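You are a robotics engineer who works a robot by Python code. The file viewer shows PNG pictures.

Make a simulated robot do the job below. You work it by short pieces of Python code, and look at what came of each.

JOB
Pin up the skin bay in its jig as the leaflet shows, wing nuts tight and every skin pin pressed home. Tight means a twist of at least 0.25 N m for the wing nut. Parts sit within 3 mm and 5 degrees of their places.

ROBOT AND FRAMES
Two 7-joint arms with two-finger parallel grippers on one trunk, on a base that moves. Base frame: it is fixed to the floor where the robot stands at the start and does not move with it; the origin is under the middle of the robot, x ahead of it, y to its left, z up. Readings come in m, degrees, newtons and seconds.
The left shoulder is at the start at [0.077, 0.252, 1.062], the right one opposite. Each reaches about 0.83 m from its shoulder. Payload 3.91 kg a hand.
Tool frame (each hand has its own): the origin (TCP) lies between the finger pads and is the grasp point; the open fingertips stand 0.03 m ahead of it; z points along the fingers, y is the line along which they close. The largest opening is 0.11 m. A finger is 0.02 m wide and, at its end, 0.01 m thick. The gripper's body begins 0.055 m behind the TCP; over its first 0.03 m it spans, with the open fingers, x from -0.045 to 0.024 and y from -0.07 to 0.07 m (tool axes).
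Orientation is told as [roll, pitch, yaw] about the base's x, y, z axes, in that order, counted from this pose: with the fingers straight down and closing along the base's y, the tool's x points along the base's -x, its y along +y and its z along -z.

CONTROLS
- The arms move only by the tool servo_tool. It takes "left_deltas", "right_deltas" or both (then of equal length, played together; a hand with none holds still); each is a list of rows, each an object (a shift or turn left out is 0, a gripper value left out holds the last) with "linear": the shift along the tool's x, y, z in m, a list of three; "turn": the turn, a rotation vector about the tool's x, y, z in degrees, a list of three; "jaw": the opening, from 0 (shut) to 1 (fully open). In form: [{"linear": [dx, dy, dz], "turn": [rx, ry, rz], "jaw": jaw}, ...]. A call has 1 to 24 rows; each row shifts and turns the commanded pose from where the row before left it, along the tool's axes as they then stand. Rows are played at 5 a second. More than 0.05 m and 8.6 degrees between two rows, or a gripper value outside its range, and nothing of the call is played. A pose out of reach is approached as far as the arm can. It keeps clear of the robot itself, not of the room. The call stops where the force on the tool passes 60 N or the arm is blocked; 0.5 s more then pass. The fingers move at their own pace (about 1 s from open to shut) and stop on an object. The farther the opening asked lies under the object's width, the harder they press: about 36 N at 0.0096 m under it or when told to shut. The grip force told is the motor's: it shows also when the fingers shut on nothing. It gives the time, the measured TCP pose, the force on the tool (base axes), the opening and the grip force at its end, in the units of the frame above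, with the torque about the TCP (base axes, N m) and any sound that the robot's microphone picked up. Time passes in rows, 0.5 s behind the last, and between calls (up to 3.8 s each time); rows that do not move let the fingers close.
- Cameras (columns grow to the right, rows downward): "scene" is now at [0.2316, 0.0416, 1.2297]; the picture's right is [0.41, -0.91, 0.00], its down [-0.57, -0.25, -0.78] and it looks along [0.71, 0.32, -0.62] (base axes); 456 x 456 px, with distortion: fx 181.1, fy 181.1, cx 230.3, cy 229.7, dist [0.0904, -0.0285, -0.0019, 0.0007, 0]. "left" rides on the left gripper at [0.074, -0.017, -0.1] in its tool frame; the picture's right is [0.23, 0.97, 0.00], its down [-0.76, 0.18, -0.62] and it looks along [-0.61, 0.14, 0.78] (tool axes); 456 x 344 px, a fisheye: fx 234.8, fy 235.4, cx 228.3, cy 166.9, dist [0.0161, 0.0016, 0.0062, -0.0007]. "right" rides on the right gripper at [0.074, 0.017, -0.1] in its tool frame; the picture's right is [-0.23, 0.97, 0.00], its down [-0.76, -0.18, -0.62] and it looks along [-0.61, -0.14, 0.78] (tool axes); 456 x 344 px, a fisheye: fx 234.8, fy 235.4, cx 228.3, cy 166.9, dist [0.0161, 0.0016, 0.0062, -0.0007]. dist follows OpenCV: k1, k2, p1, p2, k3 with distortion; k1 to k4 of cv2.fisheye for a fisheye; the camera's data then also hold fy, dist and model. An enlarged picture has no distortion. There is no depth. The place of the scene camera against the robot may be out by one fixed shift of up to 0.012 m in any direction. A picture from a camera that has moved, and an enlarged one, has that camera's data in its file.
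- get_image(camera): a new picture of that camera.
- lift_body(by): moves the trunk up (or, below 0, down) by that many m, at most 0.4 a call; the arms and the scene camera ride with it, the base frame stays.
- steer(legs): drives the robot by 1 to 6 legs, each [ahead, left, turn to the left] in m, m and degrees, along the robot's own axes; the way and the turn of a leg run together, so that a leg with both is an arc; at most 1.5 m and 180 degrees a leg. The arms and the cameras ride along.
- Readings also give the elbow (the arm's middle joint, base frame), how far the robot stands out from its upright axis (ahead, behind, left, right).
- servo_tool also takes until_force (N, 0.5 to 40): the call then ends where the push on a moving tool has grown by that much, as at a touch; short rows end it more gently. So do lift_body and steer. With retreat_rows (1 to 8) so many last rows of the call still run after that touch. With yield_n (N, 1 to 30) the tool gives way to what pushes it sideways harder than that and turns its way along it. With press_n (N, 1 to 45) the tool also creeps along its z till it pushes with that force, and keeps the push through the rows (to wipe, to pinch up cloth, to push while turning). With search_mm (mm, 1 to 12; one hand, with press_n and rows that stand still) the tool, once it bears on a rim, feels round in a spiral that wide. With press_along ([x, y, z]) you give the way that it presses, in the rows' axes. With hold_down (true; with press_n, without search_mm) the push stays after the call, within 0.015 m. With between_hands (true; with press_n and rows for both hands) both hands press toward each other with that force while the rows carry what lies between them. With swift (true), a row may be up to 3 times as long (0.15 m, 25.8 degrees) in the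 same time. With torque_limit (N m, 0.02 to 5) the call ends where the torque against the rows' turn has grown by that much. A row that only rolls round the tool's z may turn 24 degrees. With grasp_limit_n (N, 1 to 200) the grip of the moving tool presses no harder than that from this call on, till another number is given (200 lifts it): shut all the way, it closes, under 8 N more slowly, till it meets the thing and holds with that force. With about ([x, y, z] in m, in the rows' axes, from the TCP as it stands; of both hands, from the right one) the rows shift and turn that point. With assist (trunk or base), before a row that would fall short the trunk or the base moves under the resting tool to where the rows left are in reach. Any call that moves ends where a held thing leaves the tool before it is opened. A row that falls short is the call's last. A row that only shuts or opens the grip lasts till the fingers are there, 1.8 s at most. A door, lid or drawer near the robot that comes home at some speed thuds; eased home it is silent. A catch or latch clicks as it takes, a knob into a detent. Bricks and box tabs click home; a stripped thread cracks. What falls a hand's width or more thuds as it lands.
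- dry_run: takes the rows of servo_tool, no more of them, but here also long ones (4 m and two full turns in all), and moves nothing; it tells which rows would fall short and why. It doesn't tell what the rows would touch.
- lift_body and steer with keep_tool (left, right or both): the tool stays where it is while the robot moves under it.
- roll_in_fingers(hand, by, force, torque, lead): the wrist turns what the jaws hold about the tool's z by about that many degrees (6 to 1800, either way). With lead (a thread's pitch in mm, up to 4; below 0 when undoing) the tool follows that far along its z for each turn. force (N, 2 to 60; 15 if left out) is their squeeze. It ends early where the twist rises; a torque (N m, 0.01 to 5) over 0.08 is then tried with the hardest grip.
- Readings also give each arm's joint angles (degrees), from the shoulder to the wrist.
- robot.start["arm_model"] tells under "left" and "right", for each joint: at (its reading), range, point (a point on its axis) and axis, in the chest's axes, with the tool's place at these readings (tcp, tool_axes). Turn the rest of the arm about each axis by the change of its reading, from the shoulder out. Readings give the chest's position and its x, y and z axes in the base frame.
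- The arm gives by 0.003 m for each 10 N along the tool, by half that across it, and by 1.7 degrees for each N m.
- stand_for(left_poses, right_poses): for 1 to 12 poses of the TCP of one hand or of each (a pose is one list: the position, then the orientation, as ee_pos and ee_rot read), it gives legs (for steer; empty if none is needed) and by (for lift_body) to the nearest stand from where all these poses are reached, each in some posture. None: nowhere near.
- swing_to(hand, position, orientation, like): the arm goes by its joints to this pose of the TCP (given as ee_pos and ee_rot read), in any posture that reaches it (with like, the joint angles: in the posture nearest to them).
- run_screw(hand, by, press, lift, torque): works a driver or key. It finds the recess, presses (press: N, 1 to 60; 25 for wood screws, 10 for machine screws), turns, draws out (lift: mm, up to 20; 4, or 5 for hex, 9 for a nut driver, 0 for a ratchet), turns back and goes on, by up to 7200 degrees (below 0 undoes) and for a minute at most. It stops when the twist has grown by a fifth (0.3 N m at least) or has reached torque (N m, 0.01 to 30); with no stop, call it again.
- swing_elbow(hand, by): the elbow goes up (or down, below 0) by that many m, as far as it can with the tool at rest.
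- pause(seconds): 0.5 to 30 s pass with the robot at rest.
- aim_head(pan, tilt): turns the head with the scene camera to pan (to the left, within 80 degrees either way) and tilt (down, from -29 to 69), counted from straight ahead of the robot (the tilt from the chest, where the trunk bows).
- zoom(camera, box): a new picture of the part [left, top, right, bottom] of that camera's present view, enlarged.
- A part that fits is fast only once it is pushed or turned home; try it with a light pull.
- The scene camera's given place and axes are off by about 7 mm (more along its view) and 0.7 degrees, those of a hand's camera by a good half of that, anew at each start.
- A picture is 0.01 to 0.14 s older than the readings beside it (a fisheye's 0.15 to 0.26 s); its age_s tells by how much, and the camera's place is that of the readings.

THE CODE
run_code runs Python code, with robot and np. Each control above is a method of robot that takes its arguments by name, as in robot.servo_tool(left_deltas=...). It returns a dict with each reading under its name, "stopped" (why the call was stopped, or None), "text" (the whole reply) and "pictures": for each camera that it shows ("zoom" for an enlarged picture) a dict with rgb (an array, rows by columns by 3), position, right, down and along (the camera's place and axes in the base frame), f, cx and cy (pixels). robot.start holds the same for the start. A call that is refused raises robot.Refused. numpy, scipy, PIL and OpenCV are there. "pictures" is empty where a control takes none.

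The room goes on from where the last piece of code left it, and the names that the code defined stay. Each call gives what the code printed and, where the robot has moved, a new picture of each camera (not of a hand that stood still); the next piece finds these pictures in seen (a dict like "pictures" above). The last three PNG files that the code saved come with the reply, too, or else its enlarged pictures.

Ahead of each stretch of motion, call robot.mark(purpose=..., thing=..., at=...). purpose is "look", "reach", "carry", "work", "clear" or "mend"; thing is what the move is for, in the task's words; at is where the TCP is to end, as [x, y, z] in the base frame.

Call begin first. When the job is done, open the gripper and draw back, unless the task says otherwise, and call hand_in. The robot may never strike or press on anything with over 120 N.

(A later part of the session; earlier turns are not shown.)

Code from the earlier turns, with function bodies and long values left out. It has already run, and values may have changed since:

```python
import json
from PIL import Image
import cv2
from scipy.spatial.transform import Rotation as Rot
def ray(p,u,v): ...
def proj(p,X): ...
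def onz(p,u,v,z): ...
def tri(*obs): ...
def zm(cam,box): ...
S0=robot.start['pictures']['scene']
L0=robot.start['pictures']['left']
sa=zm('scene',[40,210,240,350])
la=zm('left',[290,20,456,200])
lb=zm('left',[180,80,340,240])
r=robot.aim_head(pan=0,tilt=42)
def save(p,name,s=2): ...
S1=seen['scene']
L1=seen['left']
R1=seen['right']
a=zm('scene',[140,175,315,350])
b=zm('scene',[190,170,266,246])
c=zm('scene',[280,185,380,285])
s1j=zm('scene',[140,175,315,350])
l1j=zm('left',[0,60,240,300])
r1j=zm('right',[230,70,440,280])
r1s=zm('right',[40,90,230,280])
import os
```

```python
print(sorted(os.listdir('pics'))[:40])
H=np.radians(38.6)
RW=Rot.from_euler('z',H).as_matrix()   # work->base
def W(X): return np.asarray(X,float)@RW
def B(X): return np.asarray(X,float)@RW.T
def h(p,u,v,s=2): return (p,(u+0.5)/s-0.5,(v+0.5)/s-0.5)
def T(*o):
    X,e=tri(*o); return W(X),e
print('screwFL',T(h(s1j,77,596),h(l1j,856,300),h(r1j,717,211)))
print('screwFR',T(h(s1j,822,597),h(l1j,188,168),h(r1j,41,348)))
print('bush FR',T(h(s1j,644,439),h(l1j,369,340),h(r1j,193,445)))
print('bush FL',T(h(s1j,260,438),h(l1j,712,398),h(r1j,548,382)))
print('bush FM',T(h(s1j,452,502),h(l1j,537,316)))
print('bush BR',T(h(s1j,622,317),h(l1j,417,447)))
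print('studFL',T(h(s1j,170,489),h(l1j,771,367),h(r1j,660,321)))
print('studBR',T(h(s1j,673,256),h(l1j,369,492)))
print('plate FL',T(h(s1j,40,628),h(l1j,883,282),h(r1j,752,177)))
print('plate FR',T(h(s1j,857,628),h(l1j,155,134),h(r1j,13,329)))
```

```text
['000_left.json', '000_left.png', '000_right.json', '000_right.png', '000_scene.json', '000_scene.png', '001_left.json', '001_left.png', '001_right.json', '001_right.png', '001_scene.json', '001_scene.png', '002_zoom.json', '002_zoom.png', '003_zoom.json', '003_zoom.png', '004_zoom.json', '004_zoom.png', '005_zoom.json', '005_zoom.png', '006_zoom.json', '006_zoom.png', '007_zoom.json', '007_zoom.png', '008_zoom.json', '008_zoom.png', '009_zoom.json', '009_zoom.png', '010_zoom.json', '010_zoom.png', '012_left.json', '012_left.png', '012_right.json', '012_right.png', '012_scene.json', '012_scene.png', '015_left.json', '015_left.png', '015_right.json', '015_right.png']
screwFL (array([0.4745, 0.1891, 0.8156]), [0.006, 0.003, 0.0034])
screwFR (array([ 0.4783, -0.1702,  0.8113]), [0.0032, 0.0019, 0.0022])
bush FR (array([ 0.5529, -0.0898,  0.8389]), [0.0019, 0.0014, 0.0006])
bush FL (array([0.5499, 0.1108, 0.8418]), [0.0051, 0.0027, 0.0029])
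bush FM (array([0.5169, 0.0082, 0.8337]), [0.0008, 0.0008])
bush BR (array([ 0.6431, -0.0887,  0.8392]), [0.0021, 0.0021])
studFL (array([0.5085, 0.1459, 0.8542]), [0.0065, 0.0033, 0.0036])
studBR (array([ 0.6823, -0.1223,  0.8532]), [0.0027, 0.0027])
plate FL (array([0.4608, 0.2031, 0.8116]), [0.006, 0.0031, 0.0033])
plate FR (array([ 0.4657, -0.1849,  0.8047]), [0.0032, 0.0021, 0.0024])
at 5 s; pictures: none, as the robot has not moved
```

```python
from PIL import ImageDraw
def loadpic(n):
    j=json.load(open(f'pics/{n}.json')); 
    p={k:(np.array(v) if isinstance(v,list) else v) for k,v in j.items()}
    p['rgb']=np.array(Image.open(f'pics/{n}.png').convert('RGB')); return p
print(json.load(open('pics/004_zoom.json')))
def zat(cam,base,Xw,half=20):
    u,v=proj(base,B(Xw))[0]
    Hh,Ww=base['rgb'].shape[:2]
    l=int(np.clip(round(u-half),0,Ww-2*half)); t=int(np.clip(round(v-half),0,Hh-2*half))
    p=zm(cam,[l,t,l+2*half,t+2*half]); p['cam']=cam; return p
def mosaic(items,name,cell=228,cols=4,r=57):
    # items: (pic,u,v,label); crop +-r px
    n=len(items);rows=(n+cols-1)//cols
    M=Image.new('RGB',(cols*cell,rows*cell))
    for i,it in enumerate(items):
        p,u,v,lab=it[:4]; rr=it[4] if len(it)>4 else r
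        s=cell/(2*rr)
        A=np.array([[s,0,cell/2-0.5-s*u],[0,s,cell/2-0.5-s*v]])
        im=Image.fromarray(cv2.warpAffine(np.asarray(p['rgb']).astype(np.uint8),A,(cell,cell),flags=cv2.INTER_CUBIC))
        d=ImageDraw.Draw(im);c=cell/2-0.5
        for a,b in [((c-14,c),(c-4,c)),((c+4,c),(c+14,c)),((c,c-14),(c,c-4)),((c,c+4),(c,c+14))]: d.line([a,b],fill=(255,0,0))
        d.text((3,3),f'{i} {lab}',fill=(255,255,0))
        d.rectangle([0,0,cell-1,cell-1],outline=(0,0,0))
        M.paste(im,((i%cols)*cell,(i//cols)*cell))
    M.save(name)
def blob(p,u,v,r,dark=True,ch=None,frac=0.5):
    a=np.asarray(p['rgb']).astype(float); g=a.mean(2) if ch is None else a@np.array(ch,float)
    if not dark: g=-g
    g=cv2.GaussianBlur(g,(0,0),0.7)
    yy,xx=np.mgrid[:g.shape[0],:g.shape[1]]
    for it in range(3):
        d=np.hypot(xx-u,yy-v); m=d<=r
        lo=np.percentile(g[m],2); hi=np.median(g[(d<=r)&(d>r*0.75)])
        w=np.clip((hi-g)/(hi-lo+1e-6),0,1)*m
        n,lab=cv2.connectedComponents((w>frac).astype(np.uint8))
        if n<2: return u,v
        best=max(range(1,n),key=lambda k:((lab==k)*w*np.exp(-d**2/(2*(r/2)**2))).sum())
        mm=lab==best
        u,v=xx[mm].mean(),yy[mm].mean()
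    return u,v
G={'bFR':[0.5529,-0.0898,0.8389],'bFL':[0.5499,0.1108,0.8418],'bFM':[0.5169,0.0082,0.836],'bBR':[0.6431,-0.0887,0.8392],'bBL':[0.641,0.111,0.841],'bBM':[0.679,0.010,0.84],
 'sFL':[0.4745,0.1891,0.8156],'sFR':[0.4783,-0.1702,0.8113],'sBL':[0.715,0.19,0.815],'sBR':[0.718,-0.17,0.812],'tFL':[0.5085,0.1459,0.8542],'tBR':[0.6823,-0.1223,0.8532]}
ZS={k:zat('scene',S1,X,20) for k,X in G.items()}
mosaic([(p,*proj(p,B(G[k]))[0],k,114) for k,p in ZS.items()],'a.png')
ZL={k:zat('left',L1,G[k],20) for k in ['bFR','bFL','bFM','bBR','sFL','sFR','tFL','tBR']}
ZR={k:zat('right',R1,G[k],20) for k in ['bFR','bFL','sFL','sFR','tFL']}
mosaic([(p,*proj(p,B(G[k]))[0],'L'+k,114) for k,p in ZL.items()]+[(p,*proj(p,B(G[k]))[0],'R'+k,114) for k,p in ZR.items()],'b.png')
```

```text
{'position': [0.2316, 0.0416, 1.2297], 'right': [0.4087, -0.9127, 0.0], 'down': [-0.5682, -0.2545, -0.7825], 'along': [0.7142, 0.3198, -0.6226], 'f': 432.2, 'cx': 72.1, 'cy': 215.3, 'age_s': 0.027}
at 5 s; pictures: a.png, b.png
```

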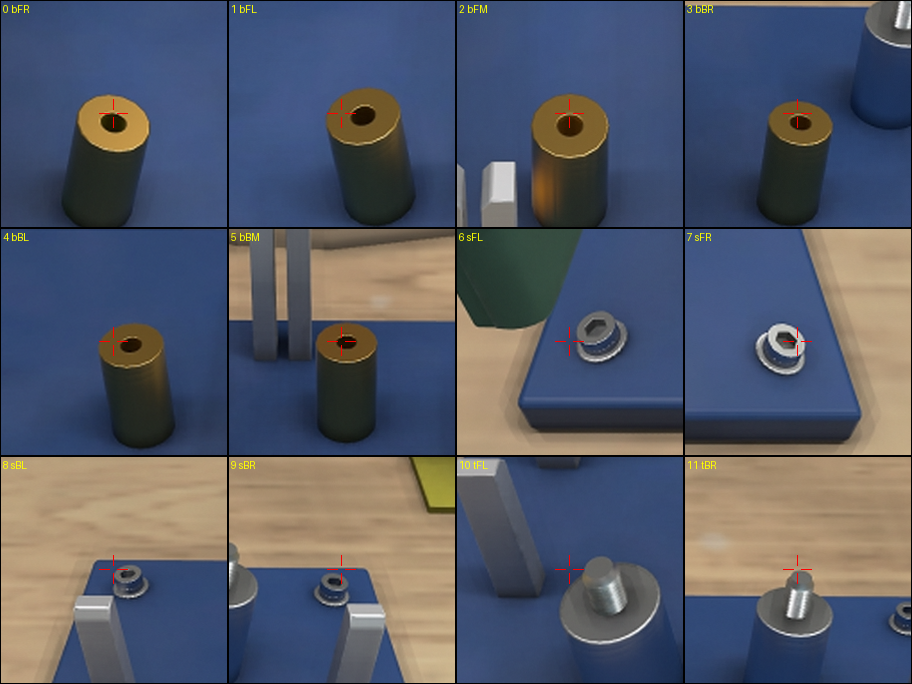

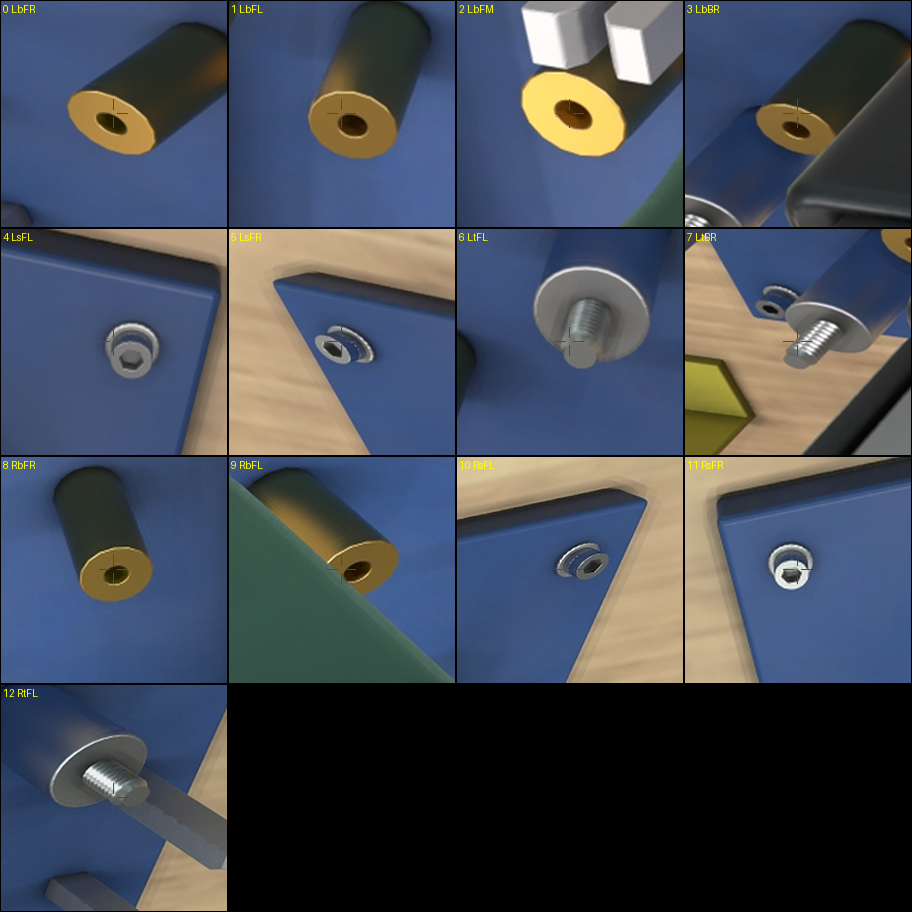

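```python
OBS=[]  # (pic,name,u,v,sigma_px)
def mp(items,i,x,y,cell=228,cols=4,r=57):
    p,u,v=items[i][:3]; rr=items[i][4] if len(items[i])>4 else r; s=cell/(2*rr)
    return p,u+(x-(i%cols)*cell-(cell/2-0.5))/s,v+(y-(i//cols)*cell-(cell/2-0.5))/s
itS=[(p,*proj(p,B(G[k]))[0],k,114) for k,p in ZS.items()]
itH=[(p,*proj(p,B(G[k]))[0],k,114) for k,p in ZL.items()]+[(p,*proj(p,B(G[k]))[0],k,114) for k,p in ZR.items()]
for p in list(ZS.values())+list(ZL.values())+list(ZR.values()): p['stand']=1; p['shot']=p['cam']+'1'
def add(items,picks,sig=1.0,**kw):
    for i,xy in picks.items():
        p,u,v=mp(items,i,*xy[:2],**kw); OBS.append((p,xy[2] if len(xy)>2 else items[i][3],u,v,sig))
add(itS,dict(enumerate([(113.5,122.5),(363,115.5),(569.5,125),(800,122.5),(131,344.5),(346.5,342.5),(596,327),(786,340),(127,574.5),(334,582),(599,570),(801,581)])))
add(itH,dict(enumerate([(111.5,123),(353,125),(573.5,114.5),(796.5,129.5),(131.5,360),(333,349),(582,354),(797,359.5),(116,574.5),(356,571),(591.5,565.5),(791,575),(133,793)])))
add(itH,{7:(770,307,'sBR')})
for p,c in ((sa,'scene'),(la,'left'),(lb,'left')): p['cam']=c;p['stand']=0;p['shot']=c+'0'
s0k=loadpic('004_zoom'); s0k.update(cam='scene',stand=0,shot='scene0')
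it0=[(sa,55.5,331,'sFL',16),(sa,423,251,'sFR',16),(sa,125,159,'sBL',16),(sa,155,234,'bFL',16),(sa,343,197,'bFR',16),(sa,171,173,'bBL',16),(sa,249,244,'bFM',16),(sa,100,269,'tFL',16),
 (la,289,130,'sFL',16),(la,241,362,'sBL',16),(la,193,276,'bFL',16),(la,185,353,'bBL',16),(la,64,284,'bFM',16),(la,259,214,'tFL',16),(lb,55,147,'sFR',16),(lb,242,223,'bFR',16),(lb,290,328,'bBR',16),(lb,416,87,'bFM',16),(s0k,63,353,'sFR',16)]
mosaic(it0,'a.png')
def toolR(rot):
    return Rot.from_euler('xyz',rot,degrees=True).as_matrix()@np.diag([-1.,1,-1])
st=robot.get_image(camera='scene'); print([k for k in st.keys()])
FT={}
for cam,base,pos,rot in (('left',L1,r['left_ee_pos'],r['left_ee_rot']),('right',R1,r['right_ee_pos'],r['right_ee_rot'])):
    Rt=toolR(rot)
    print(cam,(base['position']-pos)@Rt, np.array([base['right'],base['down'],base['along']])@Rt)
    for sgn in (1,-1):
        X=np.array(pos)+Rt@[0,sgn*0.055,0.025]
        p=zat(cam,base,W(X),24); FT[cam,sgn]=(p,np.array(pos),Rt)
ims=[]
for k,(p,pos,Rt) in FT.items():
    im=Image.fromarray(p['rgb']);d=ImageDraw.Draw(im)
    for x in (-0.01,0.01):
        for y in (0.055,0.065):
            u,v=proj(p,pos+Rt@[x,k[1]*y,0.03])[0]; d.ellipse([u-2,v-2,u+2,v+2],fill=(255,0,0))
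    ims.append(np.array(im))
Image.fromarray(np.vstack([np.hstack(ims[:2]),np.hstack(ims[2:])])).save('b.png')
```

```text
['stopped', 'text', 'taken', 'pictures']
left [ 0.0733 -0.0153 -0.1011] [[ 0.2288  0.9735  0.002 ]
 [-0.7633  0.1807 -0.6203]
 [-0.6042  0.1405  0.7844]]
right [ 0.0739  0.0156 -0.1   ] [[-0.2286  0.9735 -0.0007]
 [-0.7615 -0.1793 -0.6229]
 [-0.6065 -0.1419  0.7824]]
at 5 s; pictures: a.png, b.png
```

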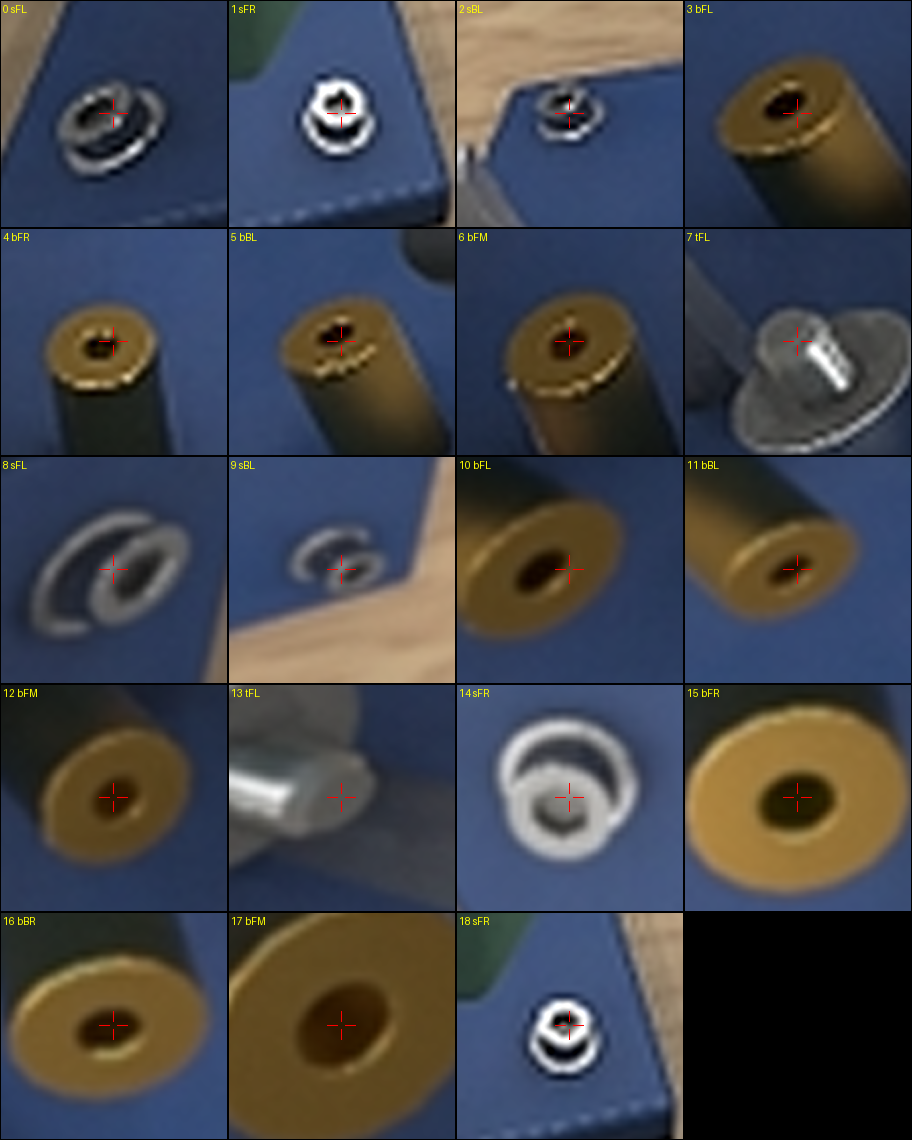

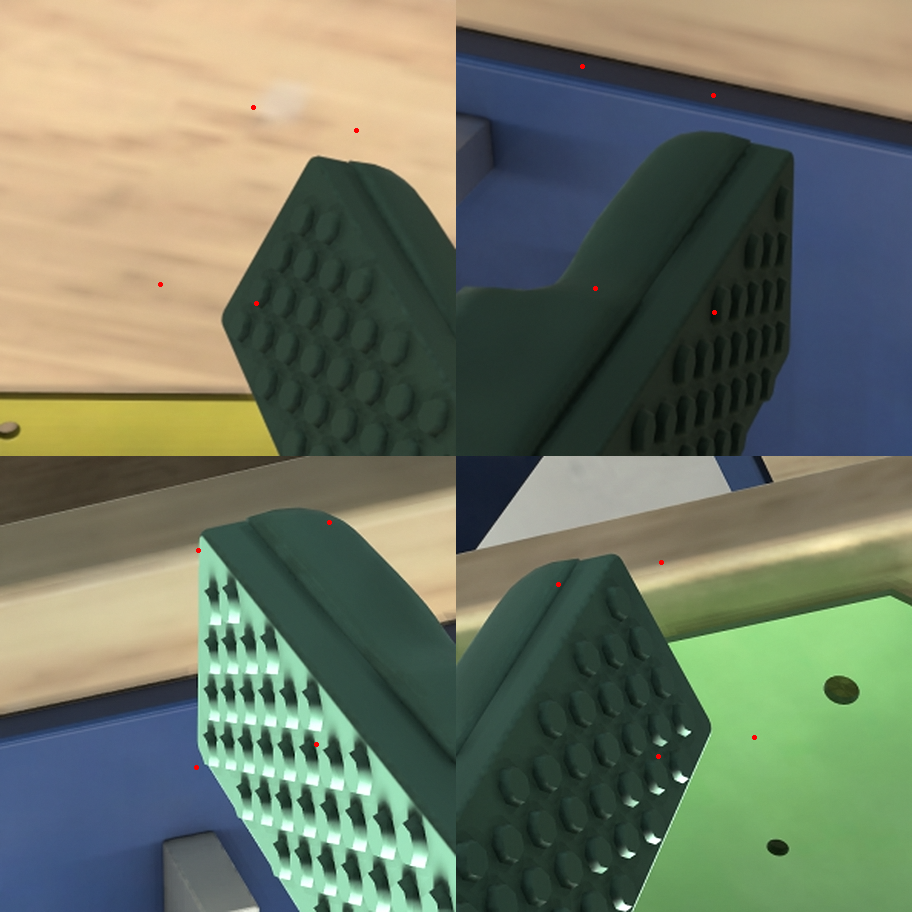

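```python
from scipy.optimize import least_squares
add(it0,dict(enumerate([(95,114),(339,103),(563,101),(785,105),(101,346),(335,335),(569,345),(790,339),(138,574),(355,574),(542,571),(790,570),(116,797),(337,795),(561,813),(797,801),(109,1030),(343,1025),(563,1021)])),sig=0.4)
def camR(p): 
    M=np.array([p['right'],p['down'],p['along']],float).T
    U,_,Vt=np.linalg.svd(M); return U@Vt
def orth(M):
    U,_,Vt=np.linalg.svd(M); return U@Vt
MOUNT={'left':(np.array([0.074,-0.017,-0.1]),orth(np.array([[0.2286,0.9735,0],[-0.7615,0.1788,-0.623],[-0.6065,0.1424,0.7822]]).T)),
       'right':(np.array([0.074,0.017,-0.1]),orth(np.array([[-0.2286,0.9735,0],[-0.7615,-0.1788,-0.623],[-0.6065,-0.1424,0.7822]]).T))}
FOBS=[]
for (k,(a,b)),off in zip(zip(FT.keys(),[((316,155),(221,320)),((794,151),(790,352)),((200,535),(199,750)),((617,552),(712,725))]),[(0,0),(456,0),(0,456),(456,456)]):
    for sx,(x,y) in zip((1,-1),(a,b)):
        FOBS.append((FT[k][0],k[0],k[1],sx,x-off[0],y-off[1]))
# check the sign of x
for p,c,sy,sx,u,v in FOBS[:2]:
    t,Rm=MOUNT[c]; q=(np.array([sx*0.01,sy*0.055,0.03])-t)@Rm; print(u,v,p['f']*q[0]/q[2]+p['cx'],p['f']*q[1]/q[2]+p['cy'])
class Par:
    def __init__(s): s.d={};s.x0=[];s.sig=[]
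    def add(s,n,v,sig):
        if n in s.d: return
        v=np.atleast_1d(np.array(v,float)); sg=np.broadcast_to(np.array(sig,float),v.shape)
        s.d[n]=slice(len(s.x0),len(s.x0)+len(v)); s.x0+=list(v); s.sig+=list(sg)
rad=np.radians
HEAD={0:0.0,1:38.6}
def jigpt(g,n):
    u0,v0,yaw=g('jig'); a,b,c,vm,d,e,f,gg=g('lay'); zb,zs,zt=g('z')
    t={'bFR':(-a,-b,zb),'bFL':(-a,b,zb),'bBR':(a,-b,zb),'bBL':(a,b,zb),'bFM':(-c,vm,zb),'bBM':(c,vm,zb),'sFL':(-d,e,zs),'sFR':(-d,-e,zs),'sBL':(d,e,zs),'sBR':(d,-e,zs),'tFL':(-f,gg,zt),'tBR':(f,-gg,zt)}[n]
    cs,sn=np.cos(yaw),np.sin(yaw)
    return np.array([u0+cs*t[0]-sn*t[1],v0+sn*t[0]+cs*t[1],t[2]])
JN=set(G.keys())
LM={}  # free landmarks: name -> initial W position
def truepose(g,p,shot=True):
    Rr=camR(p); c=g('cam_'+p['cam']); pos=np.array(p['position'],float)+Rr@c[:3]; Rt=Rr@Rot.from_rotvec(c[3:]).as_matrix()
    if p['cam']=='scene': pos=pos+Rot.from_euler('z',HEAD[p['stand']],degrees=True).apply(g('shift'))
    if shot:
        try:
            n=g('shot_'+p['shot']); pos=pos+n[:3]; Rt=Rot.from_rotvec(n[3:]).as_matrix()@Rt
        except KeyError: pass
    s=g('stand%d'%p['stand']); Rz=Rot.from_euler('z',s[2]).as_matrix()
    return Rz@pos+[s[0],s[1],0],Rz@Rt
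REF=1
EXTRA=[]
def solve(verbose=True):
    global SOL,PP
    P=Par()
    P.add('cam_scene',np.zeros(6),[.004,.004,.006]+[rad(.5)]*3); P.add('shift',np.zeros(3),.005)
    for c in ('left','right'): P.add('cam_'+c,np.zeros(6),[.003,.003,.004]+[rad(.35)]*3)
    for s in HEAD: P.add('stand%d'%s,np.zeros(3),[1e-5]*3 if s==REF else [.003,.003,rad(.3)])
    P.add('jig',[.596,.01,0],[.05,.05,.1]); P.add('lay',[.045,.1,.08,0,.12,.18,.087,.135],.02); P.add('z',[.84,.813,.854],.05)
    P.add('fing',[.0095,.055,.03],[.0007,.0005,.001])
    for p,n,u,v,sg in OBS:
        P.add('shot_'+p['shot'],np.zeros(6),[.0006]*3+[rad(.08)]*3)
        if n not in JN: P.add('lm_'+n,LM[n],.1)
    x0=np.array(P.x0);sig=np.array(P.sig)
    pre=[]
    for p,n,u,v,sg in OBS:
        q=dict(p); q.update(position=np.zeros(3),right=np.array([1.,0,0]),down=np.array([0,1.,0]),along=np.array([0,0,1.]))
        pre.append(ray(q,u,v)[1])
    def res(y,detail=False):
        x=x0+y*sig; g=lambda n:x[P.d[n]]
        out=[];cache={};det=[]
        for (p,n,u,v,sg),d in zip(OBS,pre):
            if p['shot'] not in cache: cache[p['shot']]=truepose(g,p)
            pos,Rt=cache[p['shot']]
            X=B(jigpt(g,n) if n in JN else g('lm_'+n)); q=(X-pos)@Rt; dist=np.linalg.norm(q)
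            e=(q/dist-d); s_=np.hypot(sg/p['f']*d[2],0.00012/dist); out+=list(e/s_); det.append((p['shot'],n,round(float(np.linalg.norm(e)*dist*1000),2)))
        fw,fy,fz=g('fing')
        for p,c,sy,sx,u,v in FOBS:
            t,Rm=MOUNT[c]; cc=g('cam_'+c); t2=t+Rm@cc[:3]; R2=Rm@Rot.from_rotvec(cc[3:]).as_matrix()
            q=(np.array([sx*fw,sy*fy,fz])-t2)@R2; d=np.array([(u-p['cx'])/p['f'],(v-p['cy'])/p['f'],1]); d/=np.linalg.norm(d)
            dist=np.linalg.norm(q); e=(q/dist-d)*dist; out+=list(e/0.0004); det.append((c,'fing',round(float(np.linalg.norm(e)*1000),2)))
        for fn in EXTRA: out+=list(fn(g))
        if detail: return det
        return np.concatenate([out,y])
    y0=np.zeros(len(x0))
    if 'SOL' in globals():
        for n,sl in P.d.items():
            if n in SOL: y0[sl]=(SOL[n]-x0[sl])/sig[sl]
    s=least_squares(res,y0,loss='soft_l1',f_scale=2.5,max_nfev=25)
    x=x0+s.x*sig; SOL={n:x[sl] for n,sl in P.d.items()}
    sd=np.sqrt(np.diag(np.linalg.inv(s.jac.T@s.jac)))*sig
    PP={n:sd[sl] for n,sl in P.d.items()}
    if verbose:
        print('cost',s.cost,len(OBS))
        for n in SOL:
            if not n.startswith('shot') or verbose>1: print(n,SOL[n],'+-',PP[n])
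        print([d for d in res(s.x,True) if d[2]>0.5])
def gS(n): return SOL[n]
def cor(p,cam=None,stand=None,shot=True):
    q=dict(p)
    if cam: q['cam']=cam
    if stand is not None: q['stand']=stand
    q.setdefault('stand',REF); q.setdefault('shot','none')
    pos,Rt=truepose(gS,q,shot); q.update(position=pos,right=Rt[:,0],down=Rt[:,1],along=Rt[:,2]); return q
import time;t=time.time();solve(2);print(time.time()-t)
```

```text
316 155 268.23378963414325 117.32228931209556
221 320 173.88317349476404 292.6599403559172
cost 18.47685717984856 45
cam_scene [-0.0027  0.0004 -0.0138  0.0004  0.0062 -0.0114] +- [0.0026 0.003  0.0036 0.0021 0.0024 0.002 ]
shift [0.0022 0.0006 0.0037] +- [0.0027 0.0025 0.0038]
cam_left [-0.0053 -0.0027 -0.0016 -0.0002  0.003  -0.0013] +- [0.0004 0.0007 0.0014 0.0019 0.002  0.002 ]
cam_right [ 0.0014  0.0008  0.0055  0.0006 -0.0035 -0.0015] +- [0.0005 0.0008 0.0014 0.0033 0.0029 0.002 ]
stand0 [-0.0002  0.0014 -0.001 ] +- [0.0011 0.0011 0.0017]
stand1 [ 0. -0.  0.] +- [0. 0. 0.]
jig [0.5963 0.0084 0.0061] +- [0.0018 0.0007 0.0024]
lay [0.0461 0.1001 0.0862 0.     0.1201 0.1803 0.0881 0.1353] +- [0.0002 0.0004 0.0004 0.0002 0.0005 0.0007 0.0004 0.0005]
z [0.8425 0.8161 0.8551] +- [0.0021 0.0022 0.002 ]
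fing [0.0095 0.0551 0.0299] +- [0.0002 0.0005 0.0009]
shot_scene1 [-0.0001  0.0003 -0.0002  0.0003 -0.0004  0.0002] +- [0.0006 0.0006 0.0005 0.0012 0.0013 0.0012]
shot_left1 [ 0.0001 -0.0003 -0.0001 -0.0003 -0.0003  0.0004] +- [0.0006 0.0006 0.0005 0.0013 0.0012 0.0012]
shot_right1 [ 0.0001 -0.     -0.0001 -0.0001  0.0001 -0.0005] +- [0.0006 0.0006 0.0006 0.0013 0.0013 0.0014]
shot_scene0 [-0.0001 -0.0003  0.0002 -0.0005  0.0003 -0.0002] +- [0.0006 0.0006 0.0005 0.0012 0.0013 0.0012]
shot_left0 [ 0.      0.0004  0.0001  0.0007  0.     -0.0001] +- [0.0006 0.0006 0.0005 0.0013 0.0012 0.0013]
[('scene0', 'tFL', 0.83)]
7.26172661781311
at 5 s; pictures: none, as the robot has not moved
```

```python
def tag(p,cam,shot,stand=1): p.update(cam=cam,shot=shot,stand=stand); return p
for p,c in ((S1,'scene'),(L1,'left'),(R1,'right'),(s1j,'scene'),(l1j,'left'),(r1j,'right'),(r1s,'right')): tag(p,c,c+'1')
tag(S0,'scene','scene0',0);tag(L0,'left','left0',0)
s1k=tag(zm('scene',[310,215,456,345]),'scene','scene1');save(s1k,'a.png')
save(s0k,'b.png')
l1k=tag(zm('left',[0,110,90,260]),'left','left1');save(l1k,'c.png')
```

```text
at 5 s; pictures: a.png, b.png, c.png
```

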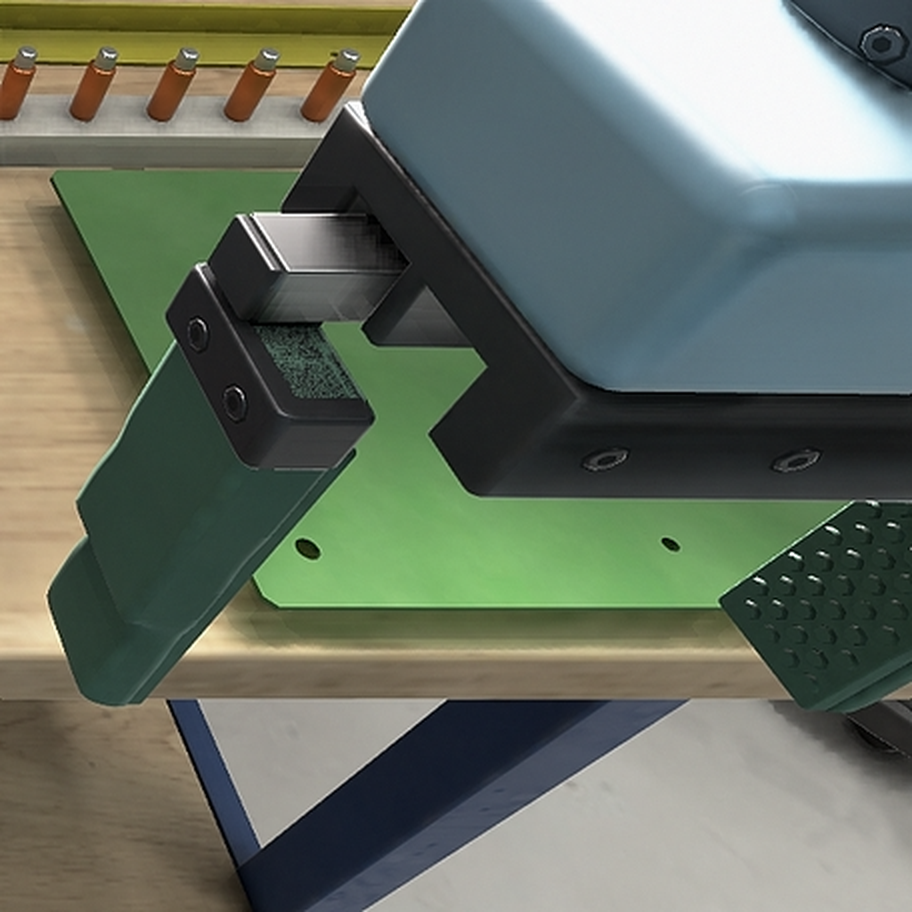

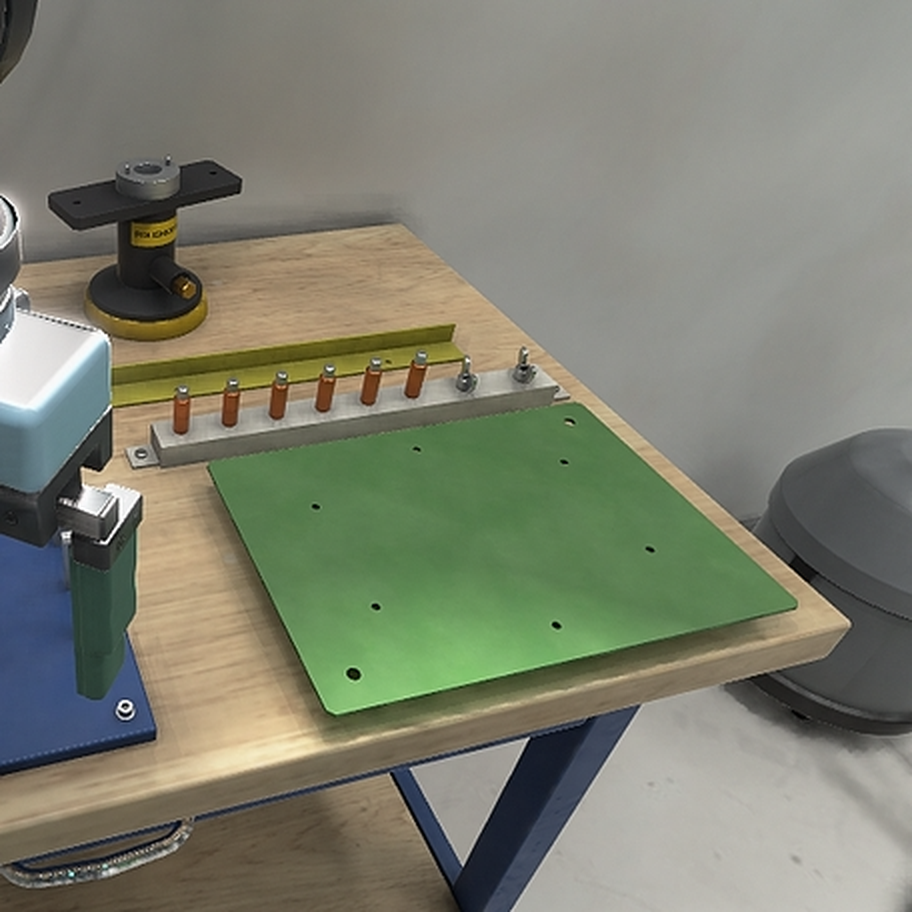

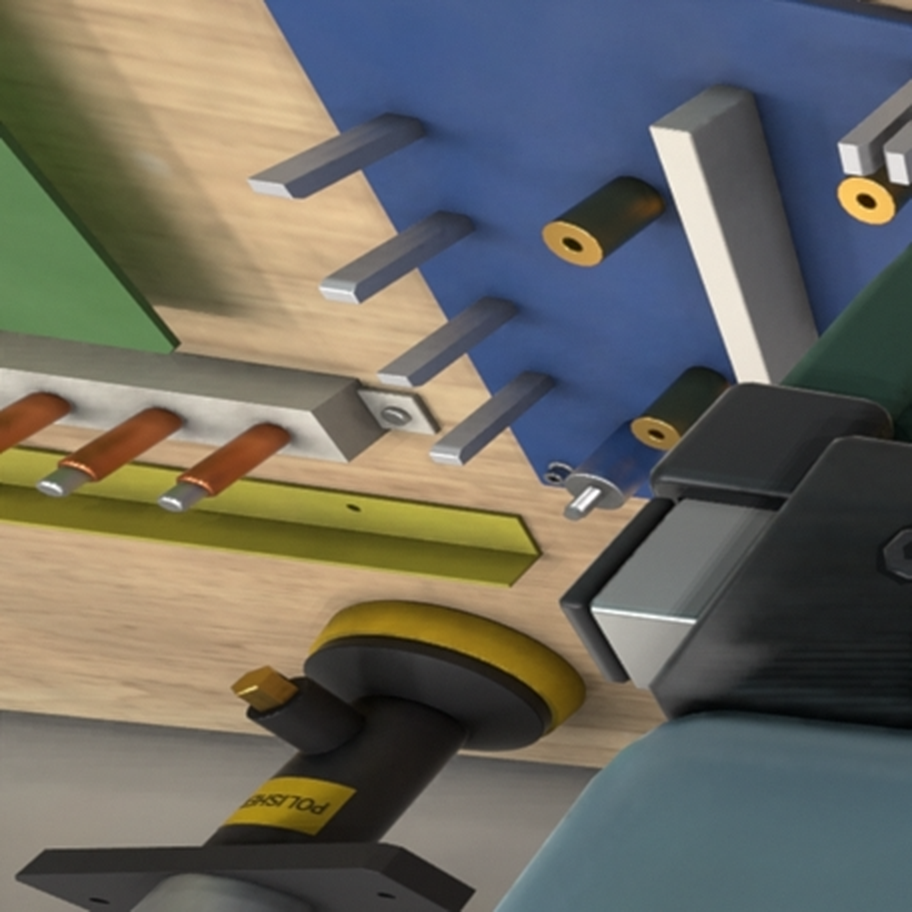

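```python
def addb(p,n,x,y,r=6,s=2,sig=0.4,init=None,ref=True):
    _,u,v=h(p,x,y,s)
    if ref: 
        u2,v2=blob(p,u,v,r)
        if np.hypot(u2-u,v2-v)>2: print('far',n,u,v,u2,v2)
        else: u,v=u2,v2
    OBS.append((p,n,u,v,sig))
    if n not in JN and n not in LM: LM[n]=W(onz(cor(p),u,v,init))
for n,xy in dict(ktFL=(353,674),kbFL=(376,607),kbBL=(316,507),kbFM=(556,625),kbBM=(417,449),kbFR=(650,549),kbBR=(564,462)).items(): addb(s0k,n,*xy,init=0.83)
addb(s0k,'ktBR',570,422,init=.83,ref=False,sig=0.7)
for n,xy in dict(ktFL=(700,315),kbFL=(670,389),kbBL=(733,501),kbFR=(347,451)).items(): addb(r1s,n,*xy,r=8)
for n,xy in dict(ktFL=(308,548),kbFM=(671,544)).items(): addb(s1k,n,*xy,r=10)
def skinfn(g):
    o=[]
    pts=np.array([g('lm_k'+n) for n in KN]); ref=np.array([jigpt(g,n) for n in KN])
    a=pts[:,:2]-pts[:,:2].mean(0); b=ref[:,:2]-ref[:,:2].mean(0)
    th=np.arctan2((b[:,0]*a[:,1]-b[:,1]*a[:,0]).sum(),(a*b).sum()); c,s=np.cos(th),np.sin(th)
    return list(((a-b@np.array([[c,s],[-s,c]]))/0.0002).ravel())+list((pts[:,2]-pts[:,2].mean())/0.0002)
KN=['tFL','bFL','bBL','bFM','bBM','bFR','bBR','tBR']
EXTRA[:]=[skinfn]
for i,xy in enumerate([(182,390),(233,383),(282,375),(330,369),(376,362),(422,355)][:5]): addb(s0k,'p%d'%i,*xy,init=0.87,ref=False,sig=0.7)
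for i,xy in enumerate([(28,52),(107,53),(189,53),(268,55),(348,55)]): addb(s1k,'p%d'%i,*xy,ref=False,sig=0.7)
for i,xy in enumerate([(172,503),(51,487)]): addb(l1k,'p%d'%i,*xy,ref=False,sig=1)
solve()
```

```text
cost 23.208620410089303 71
cam_scene [-0.0029  0.0005 -0.014   0.0005  0.0066 -0.0108] +- [0.0025 0.003  0.0036 0.0019 0.0021 0.0018]
shift [0.0022 0.0005 0.0036] +- [0.0027 0.0024 0.0038]
cam_left [-0.0053 -0.0027 -0.0017  0.      0.0026 -0.0009] +- [0.0004 0.0007 0.0014 0.0019 0.0018 0.0018]
cam_right [ 0.0013  0.0008  0.0054  0.0005 -0.0032 -0.0019] +- [0.0004 0.0008 0.0014 0.003  0.0023 0.0019]
stand0 [-0.0004  0.0012 -0.0008] +- [0.001  0.001  0.0015]
stand1 [ 0. -0.  0.] +- [0. 0. 0.]
jig [0.5959 0.0084 0.0056] +- [0.0016 0.0007 0.0022]
lay [0.046  0.1001 0.0861 0.     0.12   0.1802 0.088  0.1353] +- [0.0002 0.0004 0.0004 0.0001 0.0005 0.0007 0.0004 0.0005]
z [0.8427 0.8163 0.8553] +- [0.0019 0.002  0.0019]
fing [0.0095 0.0551 0.0299] +- [0.0002 0.0005 0.0009]
lm_ktFL [ 0.4597 -0.3027  0.8262] +- [0.0015 0.0014 0.0021]
lm_kbFL [ 0.5019 -0.3375  0.8262] +- [0.0016 0.0015 0.0021]
lm_kbBL [ 0.594  -0.337   0.8262] +- [0.0019 0.0016 0.0021]
lm_kbFM [ 0.4625 -0.4378  0.8262] +- [0.0016 0.0018 0.0021]
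lm_kbBM [ 0.6346 -0.4369  0.8262] +- [0.002  0.0019 0.0021]
lm_kbFR [ 0.503  -0.5378  0.8262] +- [0.0018 0.0022 0.0021]
lm_kbBR [ 0.5951 -0.5373  0.8262] +- [0.002  0.0022 0.0021]
lm_ktBR [ 0.6373 -0.5722  0.8262] +- [0.0022 0.0024 0.0021]
lm_p0 [ 0.7036 -0.2706  0.8619] +- [0.0028 0.0019 0.0024]
lm_p1 [ 0.7032 -0.31    0.8621] +- [0.0029 0.0022 0.0024]
lm_p2 [ 0.7075 -0.3529  0.8593] +- [0.0062 0.0042 0.0049]
lm_p3 [ 0.7106 -0.3951  0.8561] +- [0.0064 0.0049 0.0051]
lm_p4 [ 0.7101 -0.4346  0.857 ] +- [0.0066 0.0055 0.0052]
[('scene0', 'tFL', 0.81), ('scene0', 'ktBR', 0.71), ('scene0', 'p0', 1.0), ('scene0', 'p1', 1.29), ('scene0', 'p2', 0.57), ('scene0', 'p3', 0.51), ('scene0', 'p4', 0.52), ('scene1', 'p1', 0.56)]
at 5 s; pictures: none, as the robot has not moved
```

```python
def Z(p,x,y,z,s=2):
    q,u,v=h(p,x,y,s); return W(onz(cor(q),u,v,z))
def TT(*o):
    X,e=tri(*[(cor(a[0]),)+h(*a)[1:] for a in o]); return W(X),e
print('skin edges',[Z(s0k,*xy,.8262)[:2] for xy in [(331,714),(797,607),(208,467),(580,403),(325,708),(795,600)]],[Z(s1k,*xy,.8262)[:2] for xy in [(280,606),(715,606),(54,172),(270,172),(140,370)]])
print('plate corner',TT((s1j,40,628),(l1j,883,282),(r1j,752,177)),TT((s1j,857,628),(l1j,155,134),(r1j,13,329)))
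print('bench corner',TT((s0k,851,622),(r1s,128,366)))
l1s=tag(zm('left',[225,120,415,250]),'left','left1');save(l1s,'a.png')
s1s=tag(zm('scene',[0,215,150,330]),'scene','scene1');save(s1s,'b.png')
s1f=tag(zm('scene',[205,165,285,215]),'scene','scene1');save(s1f,'c.png')
for z in (0.795,0.80,0.805): print(z,'bench edge',[Z(s1j,x,706,z)[:2] for x in (20,450,900)],Z(s0k,851,622,z),Z(r1s,128,366,z))
print('posts',TT((s1j,788,444),(l1k,270,187)),TT((s1j,770,383),(l1k,338,293)),TT((s1j,753,332),(l1k,397,379)),TT((s1j,738,284),(l1k,447,457)))
print('frame posts',TT((s1j,393,523),(l1j,531,291)),TT((s1j,420,523),(l1j,555,297)))
print('rib',TT((s1j,580,526),(l1k,651,127)),TT((s1j,553,526),(l1k,690,135)))
```

```text
skin edges [array([ 0.4382, -0.2793]), array([ 0.4384, -0.5934]), array([ 0.6519, -0.2768]), array([ 0.6566, -0.596 ]), array([ 0.4425, -0.2777]), array([ 0.4434, -0.5968])] [array([ 0.4378, -0.2821]), array([ 0.4387, -0.4365]), array([ 0.6563, -0.2787]), array([ 0.6577, -0.384 ]), array([ 0.5391, -0.2734])]
plate corner (array([0.4599, 0.201 , 0.8104]), [0.0006, 0.001, 0.0008]) (array([ 0.4634, -0.187 ,  0.8089]), [0.0003, 0.0002, 0.0005])
bench corner (array([ 0.4412, -0.6635,  0.7875]), [0.0001, 0.0001])
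0.795 bench edge [array([0.4301, 0.2053]), array([0.4312, 0.0076]), array([ 0.4325, -0.2016])] [ 0.4374 -0.6544  0.795 ] [ 0.4373 -0.6529  0.795 ]
0.8 bench edge [array([0.4278, 0.203 ]), array([0.429 , 0.0076]), array([ 0.4302, -0.1993])] [ 0.4347 -0.6483  0.8   ] [ 0.4348 -0.6459  0.8   ]
0.805 bench edge [array([0.4255, 0.2007]), array([0.4267, 0.0075]), array([ 0.4278, -0.197 ])] [ 0.432  -0.6422  0.805 ] [ 0.4323 -0.6389  0.805 ]
posts (array([ 0.5354, -0.16  ,  0.8579]), [0.0004, 0.0004]) (array([ 0.5769, -0.1607,  0.8575]), [0.0004, 0.0004]) (array([ 0.6164, -0.1604,  0.8568]), [0.0004, 0.0004]) (array([ 0.6573, -0.1603,  0.8569]), [0.0003, 0.0003])
frame posts (array([0.4665, 0.0324, 0.8853]), [0.0019, 0.0019]) (array([0.4921, 0.0227, 0.8484]), [0.0017, 0.0017])
rib (array([ 0.4981, -0.0541,  0.8411]), [0.0, 0.0]) (array([ 0.4962, -0.0408,  0.8439]), [0.0001, 0.0001])
at 5 s; pictures: a.png, b.png, c.png
```

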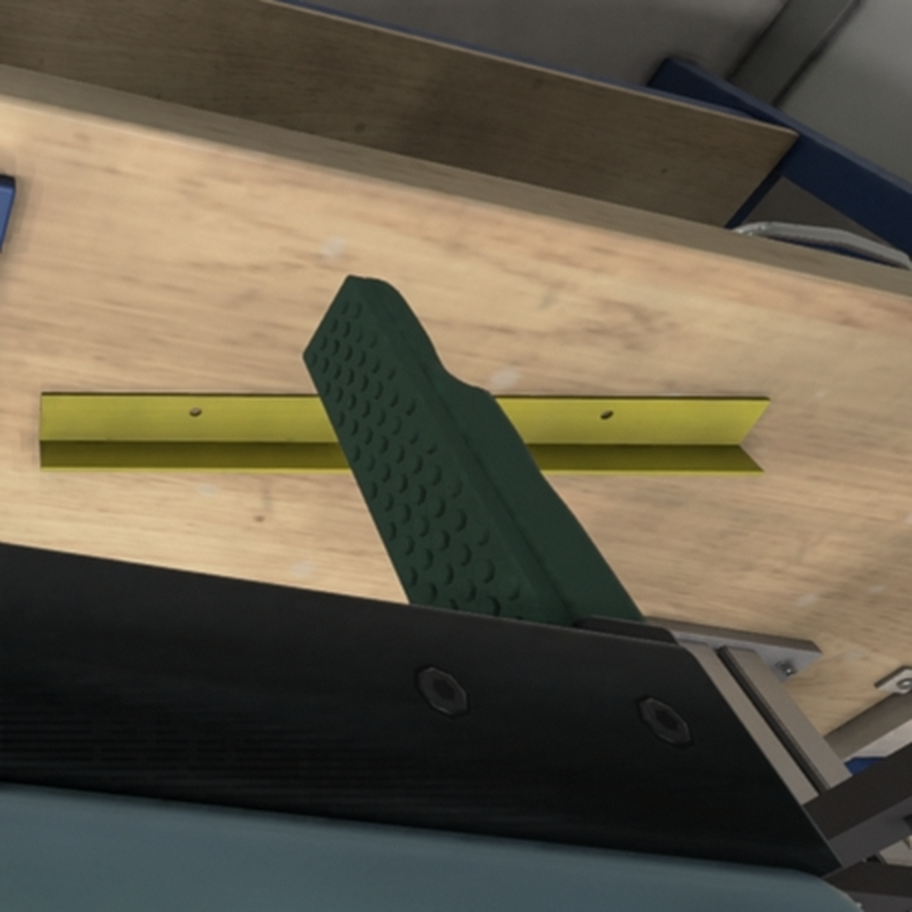

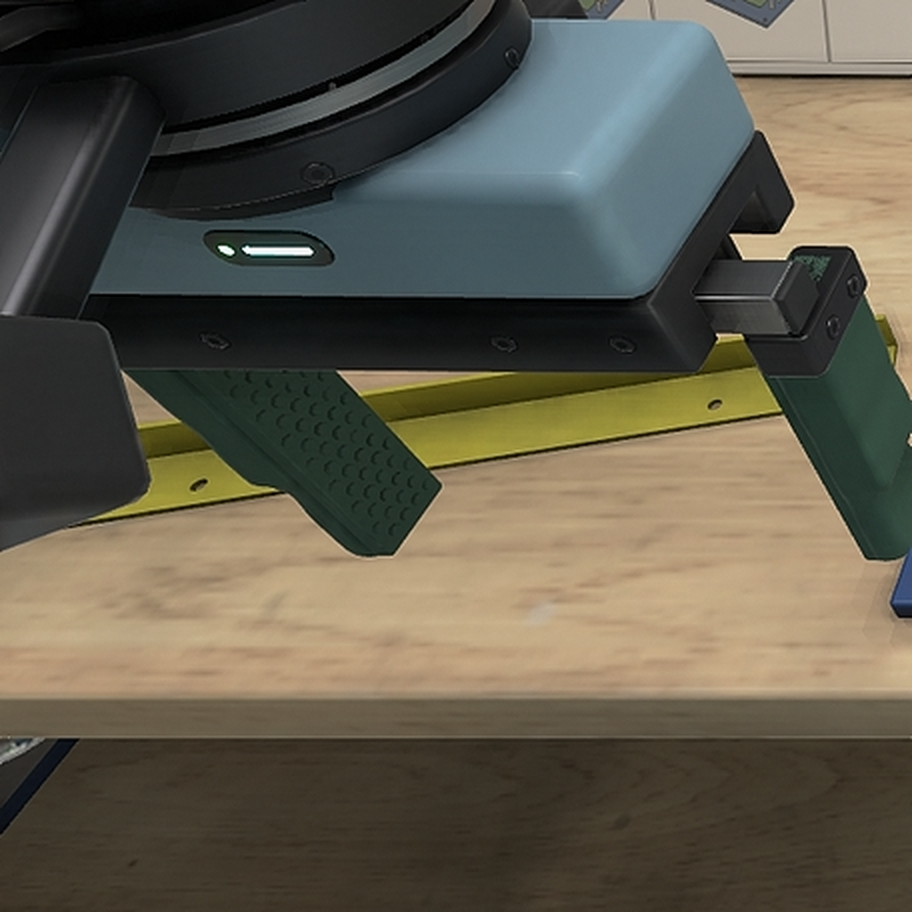

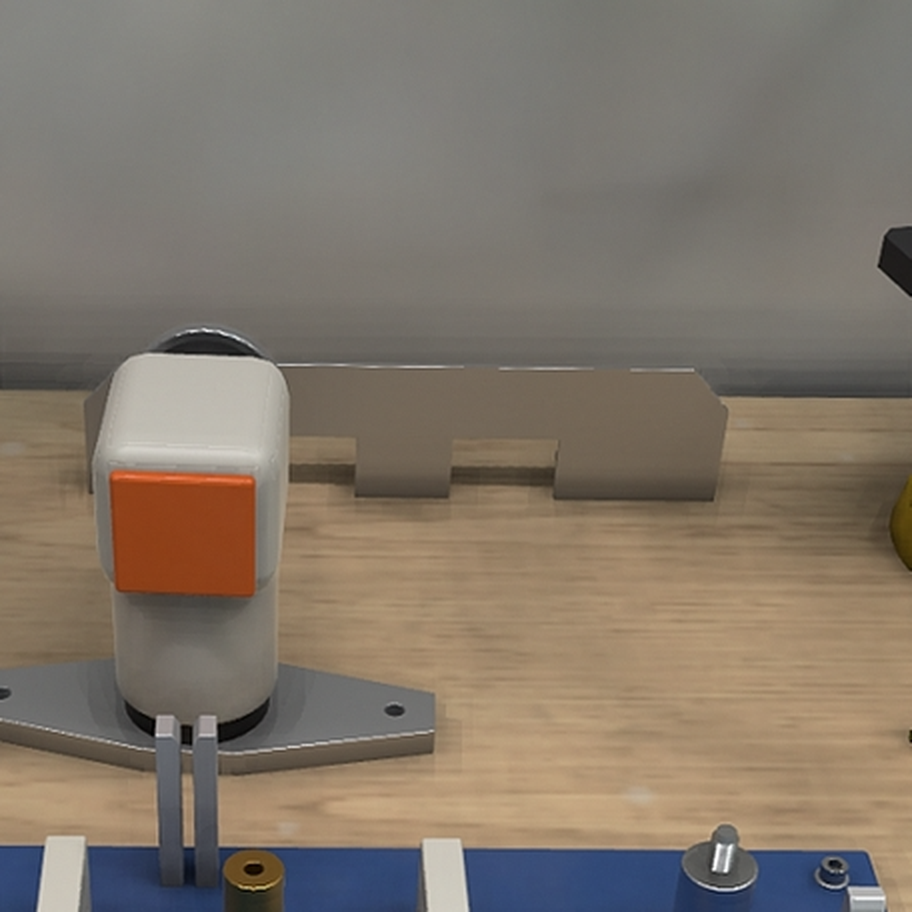

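```python
print('stringer L holes',TT((l1s,195,412),(s1s,714,404),(r1j,884,292)),TT((l1s,607,414),(s1s,198,485)))
print('frame posts',TT((s1j,393,523),(l1j,555,297)),TT((s1j,420,523),(l1j,529,291)))
print('str L end',TT((l1s,42,393),(r1j,733,325)),TT((l1s,40,441),(r1j,724,361)),TT((l1s,41,467),(r1j,752,381)))
s1r=tag(zm('scene',[280,185,380,285]),'scene','scene1')
print('str R hole',TT((s1r,258,301),(l1k,353,508)),'ends',TT((s1r,85,316),(l1k,521,514)),TT((s1r,69,271),(l1k,541,553)),TT((s1r,79,235),(l1k,511,586)))
print('rack',TT((s1r,218,365),(l1k,348,462)),TT((s1r,242,419),(l1k,311,409)),TT((s1r,224,459),(l1k,358,380)))
for z in (0.797,0.80): print('frame',z,[Z(s1f,*xy,z) for xy in [(714,499),(554,498),(450,497),(356,496),(90,493)]])
print('welder',[Z(s1f,*xy,.81) for xy in [(394,710),(0,693)]],Z(s1f,196,700,.815))
print('polisher',TT((s1r,315,98),(l1k,250,692)), Z(s1r,190,190,.798))
print('polisher top',TT((s0k,75,202),(l1k,386,895)),TT((s0k,213,172),(l1k,100,901)))
```

```text
stringer L holes (array([0.5591, 0.3146, 0.8023]), [0.0006, 0.0007, 0.0003]) (array([0.4883, 0.4629, 0.843 ]), [0.0004, 0.0004])
frame posts (array([0.4783, 0.0338, 0.8685]), [0.0016, 0.0016]) (array([0.4778, 0.0217, 0.869 ]), [0.0019, 0.0019])
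str L end (array([0.5652, 0.2397, 0.8009]), [0.0003, 0.0003]) (array([0.5951, 0.2465, 0.8005]), [0.0005, 0.0005]) (array([0.5947, 0.2462, 0.8207]), [0.0007, 0.0007])
str R hole (array([ 0.7824, -0.2918,  0.8022]), [0.0, 0.0]) ends (array([ 0.7754, -0.2182,  0.7981]), [0.0005, 0.0005]) (array([ 0.8039, -0.2174,  0.8002]), [0.0004, 0.0004]) (array([ 0.8046, -0.2175,  0.8196]), [0.0002, 0.0002])
rack (array([ 0.7204, -0.2521,  0.8197]), [0.0003, 0.0003]) (array([ 0.6887, -0.2521,  0.8195]), [0.0004, 0.0004]) (array([ 0.6884, -0.2506,  0.7999]), [0.0002, 0.0002])
frame 0.797 [array([ 0.9667, -0.1741,  0.797 ]), array([ 0.9662, -0.1091,  0.797 ]), array([ 0.9661, -0.0669,  0.797 ]), array([ 0.966 , -0.0288,  0.797 ]), array([0.9661, 0.0789, 0.797 ])]
frame 0.8 [array([ 0.9617, -0.1729,  0.8   ]), array([ 0.9611, -0.1083,  0.8   ]), array([ 0.961 , -0.0664,  0.8   ]), array([ 0.961 , -0.0286,  0.8   ]), array([0.9611, 0.0783, 0.8   ])]
welder [array([ 0.8039, -0.0376,  0.81  ]), array([0.8114, 0.0981, 0.81  ])] [0.8017 0.0301 0.815 ]
polisher (array([ 0.8578, -0.3227,  0.8581]), [0.0029, 0.0029]) [ 0.8701 -0.2884  0.798 ]
polisher top (array([ 0.9073, -0.2303,  0.9266]), [0.0005, 0.0005]) (array([ 0.9492, -0.3707,  0.9255]), [0.0001, 0.0001])
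at 5 s; pictures: 064_zoom.png
```

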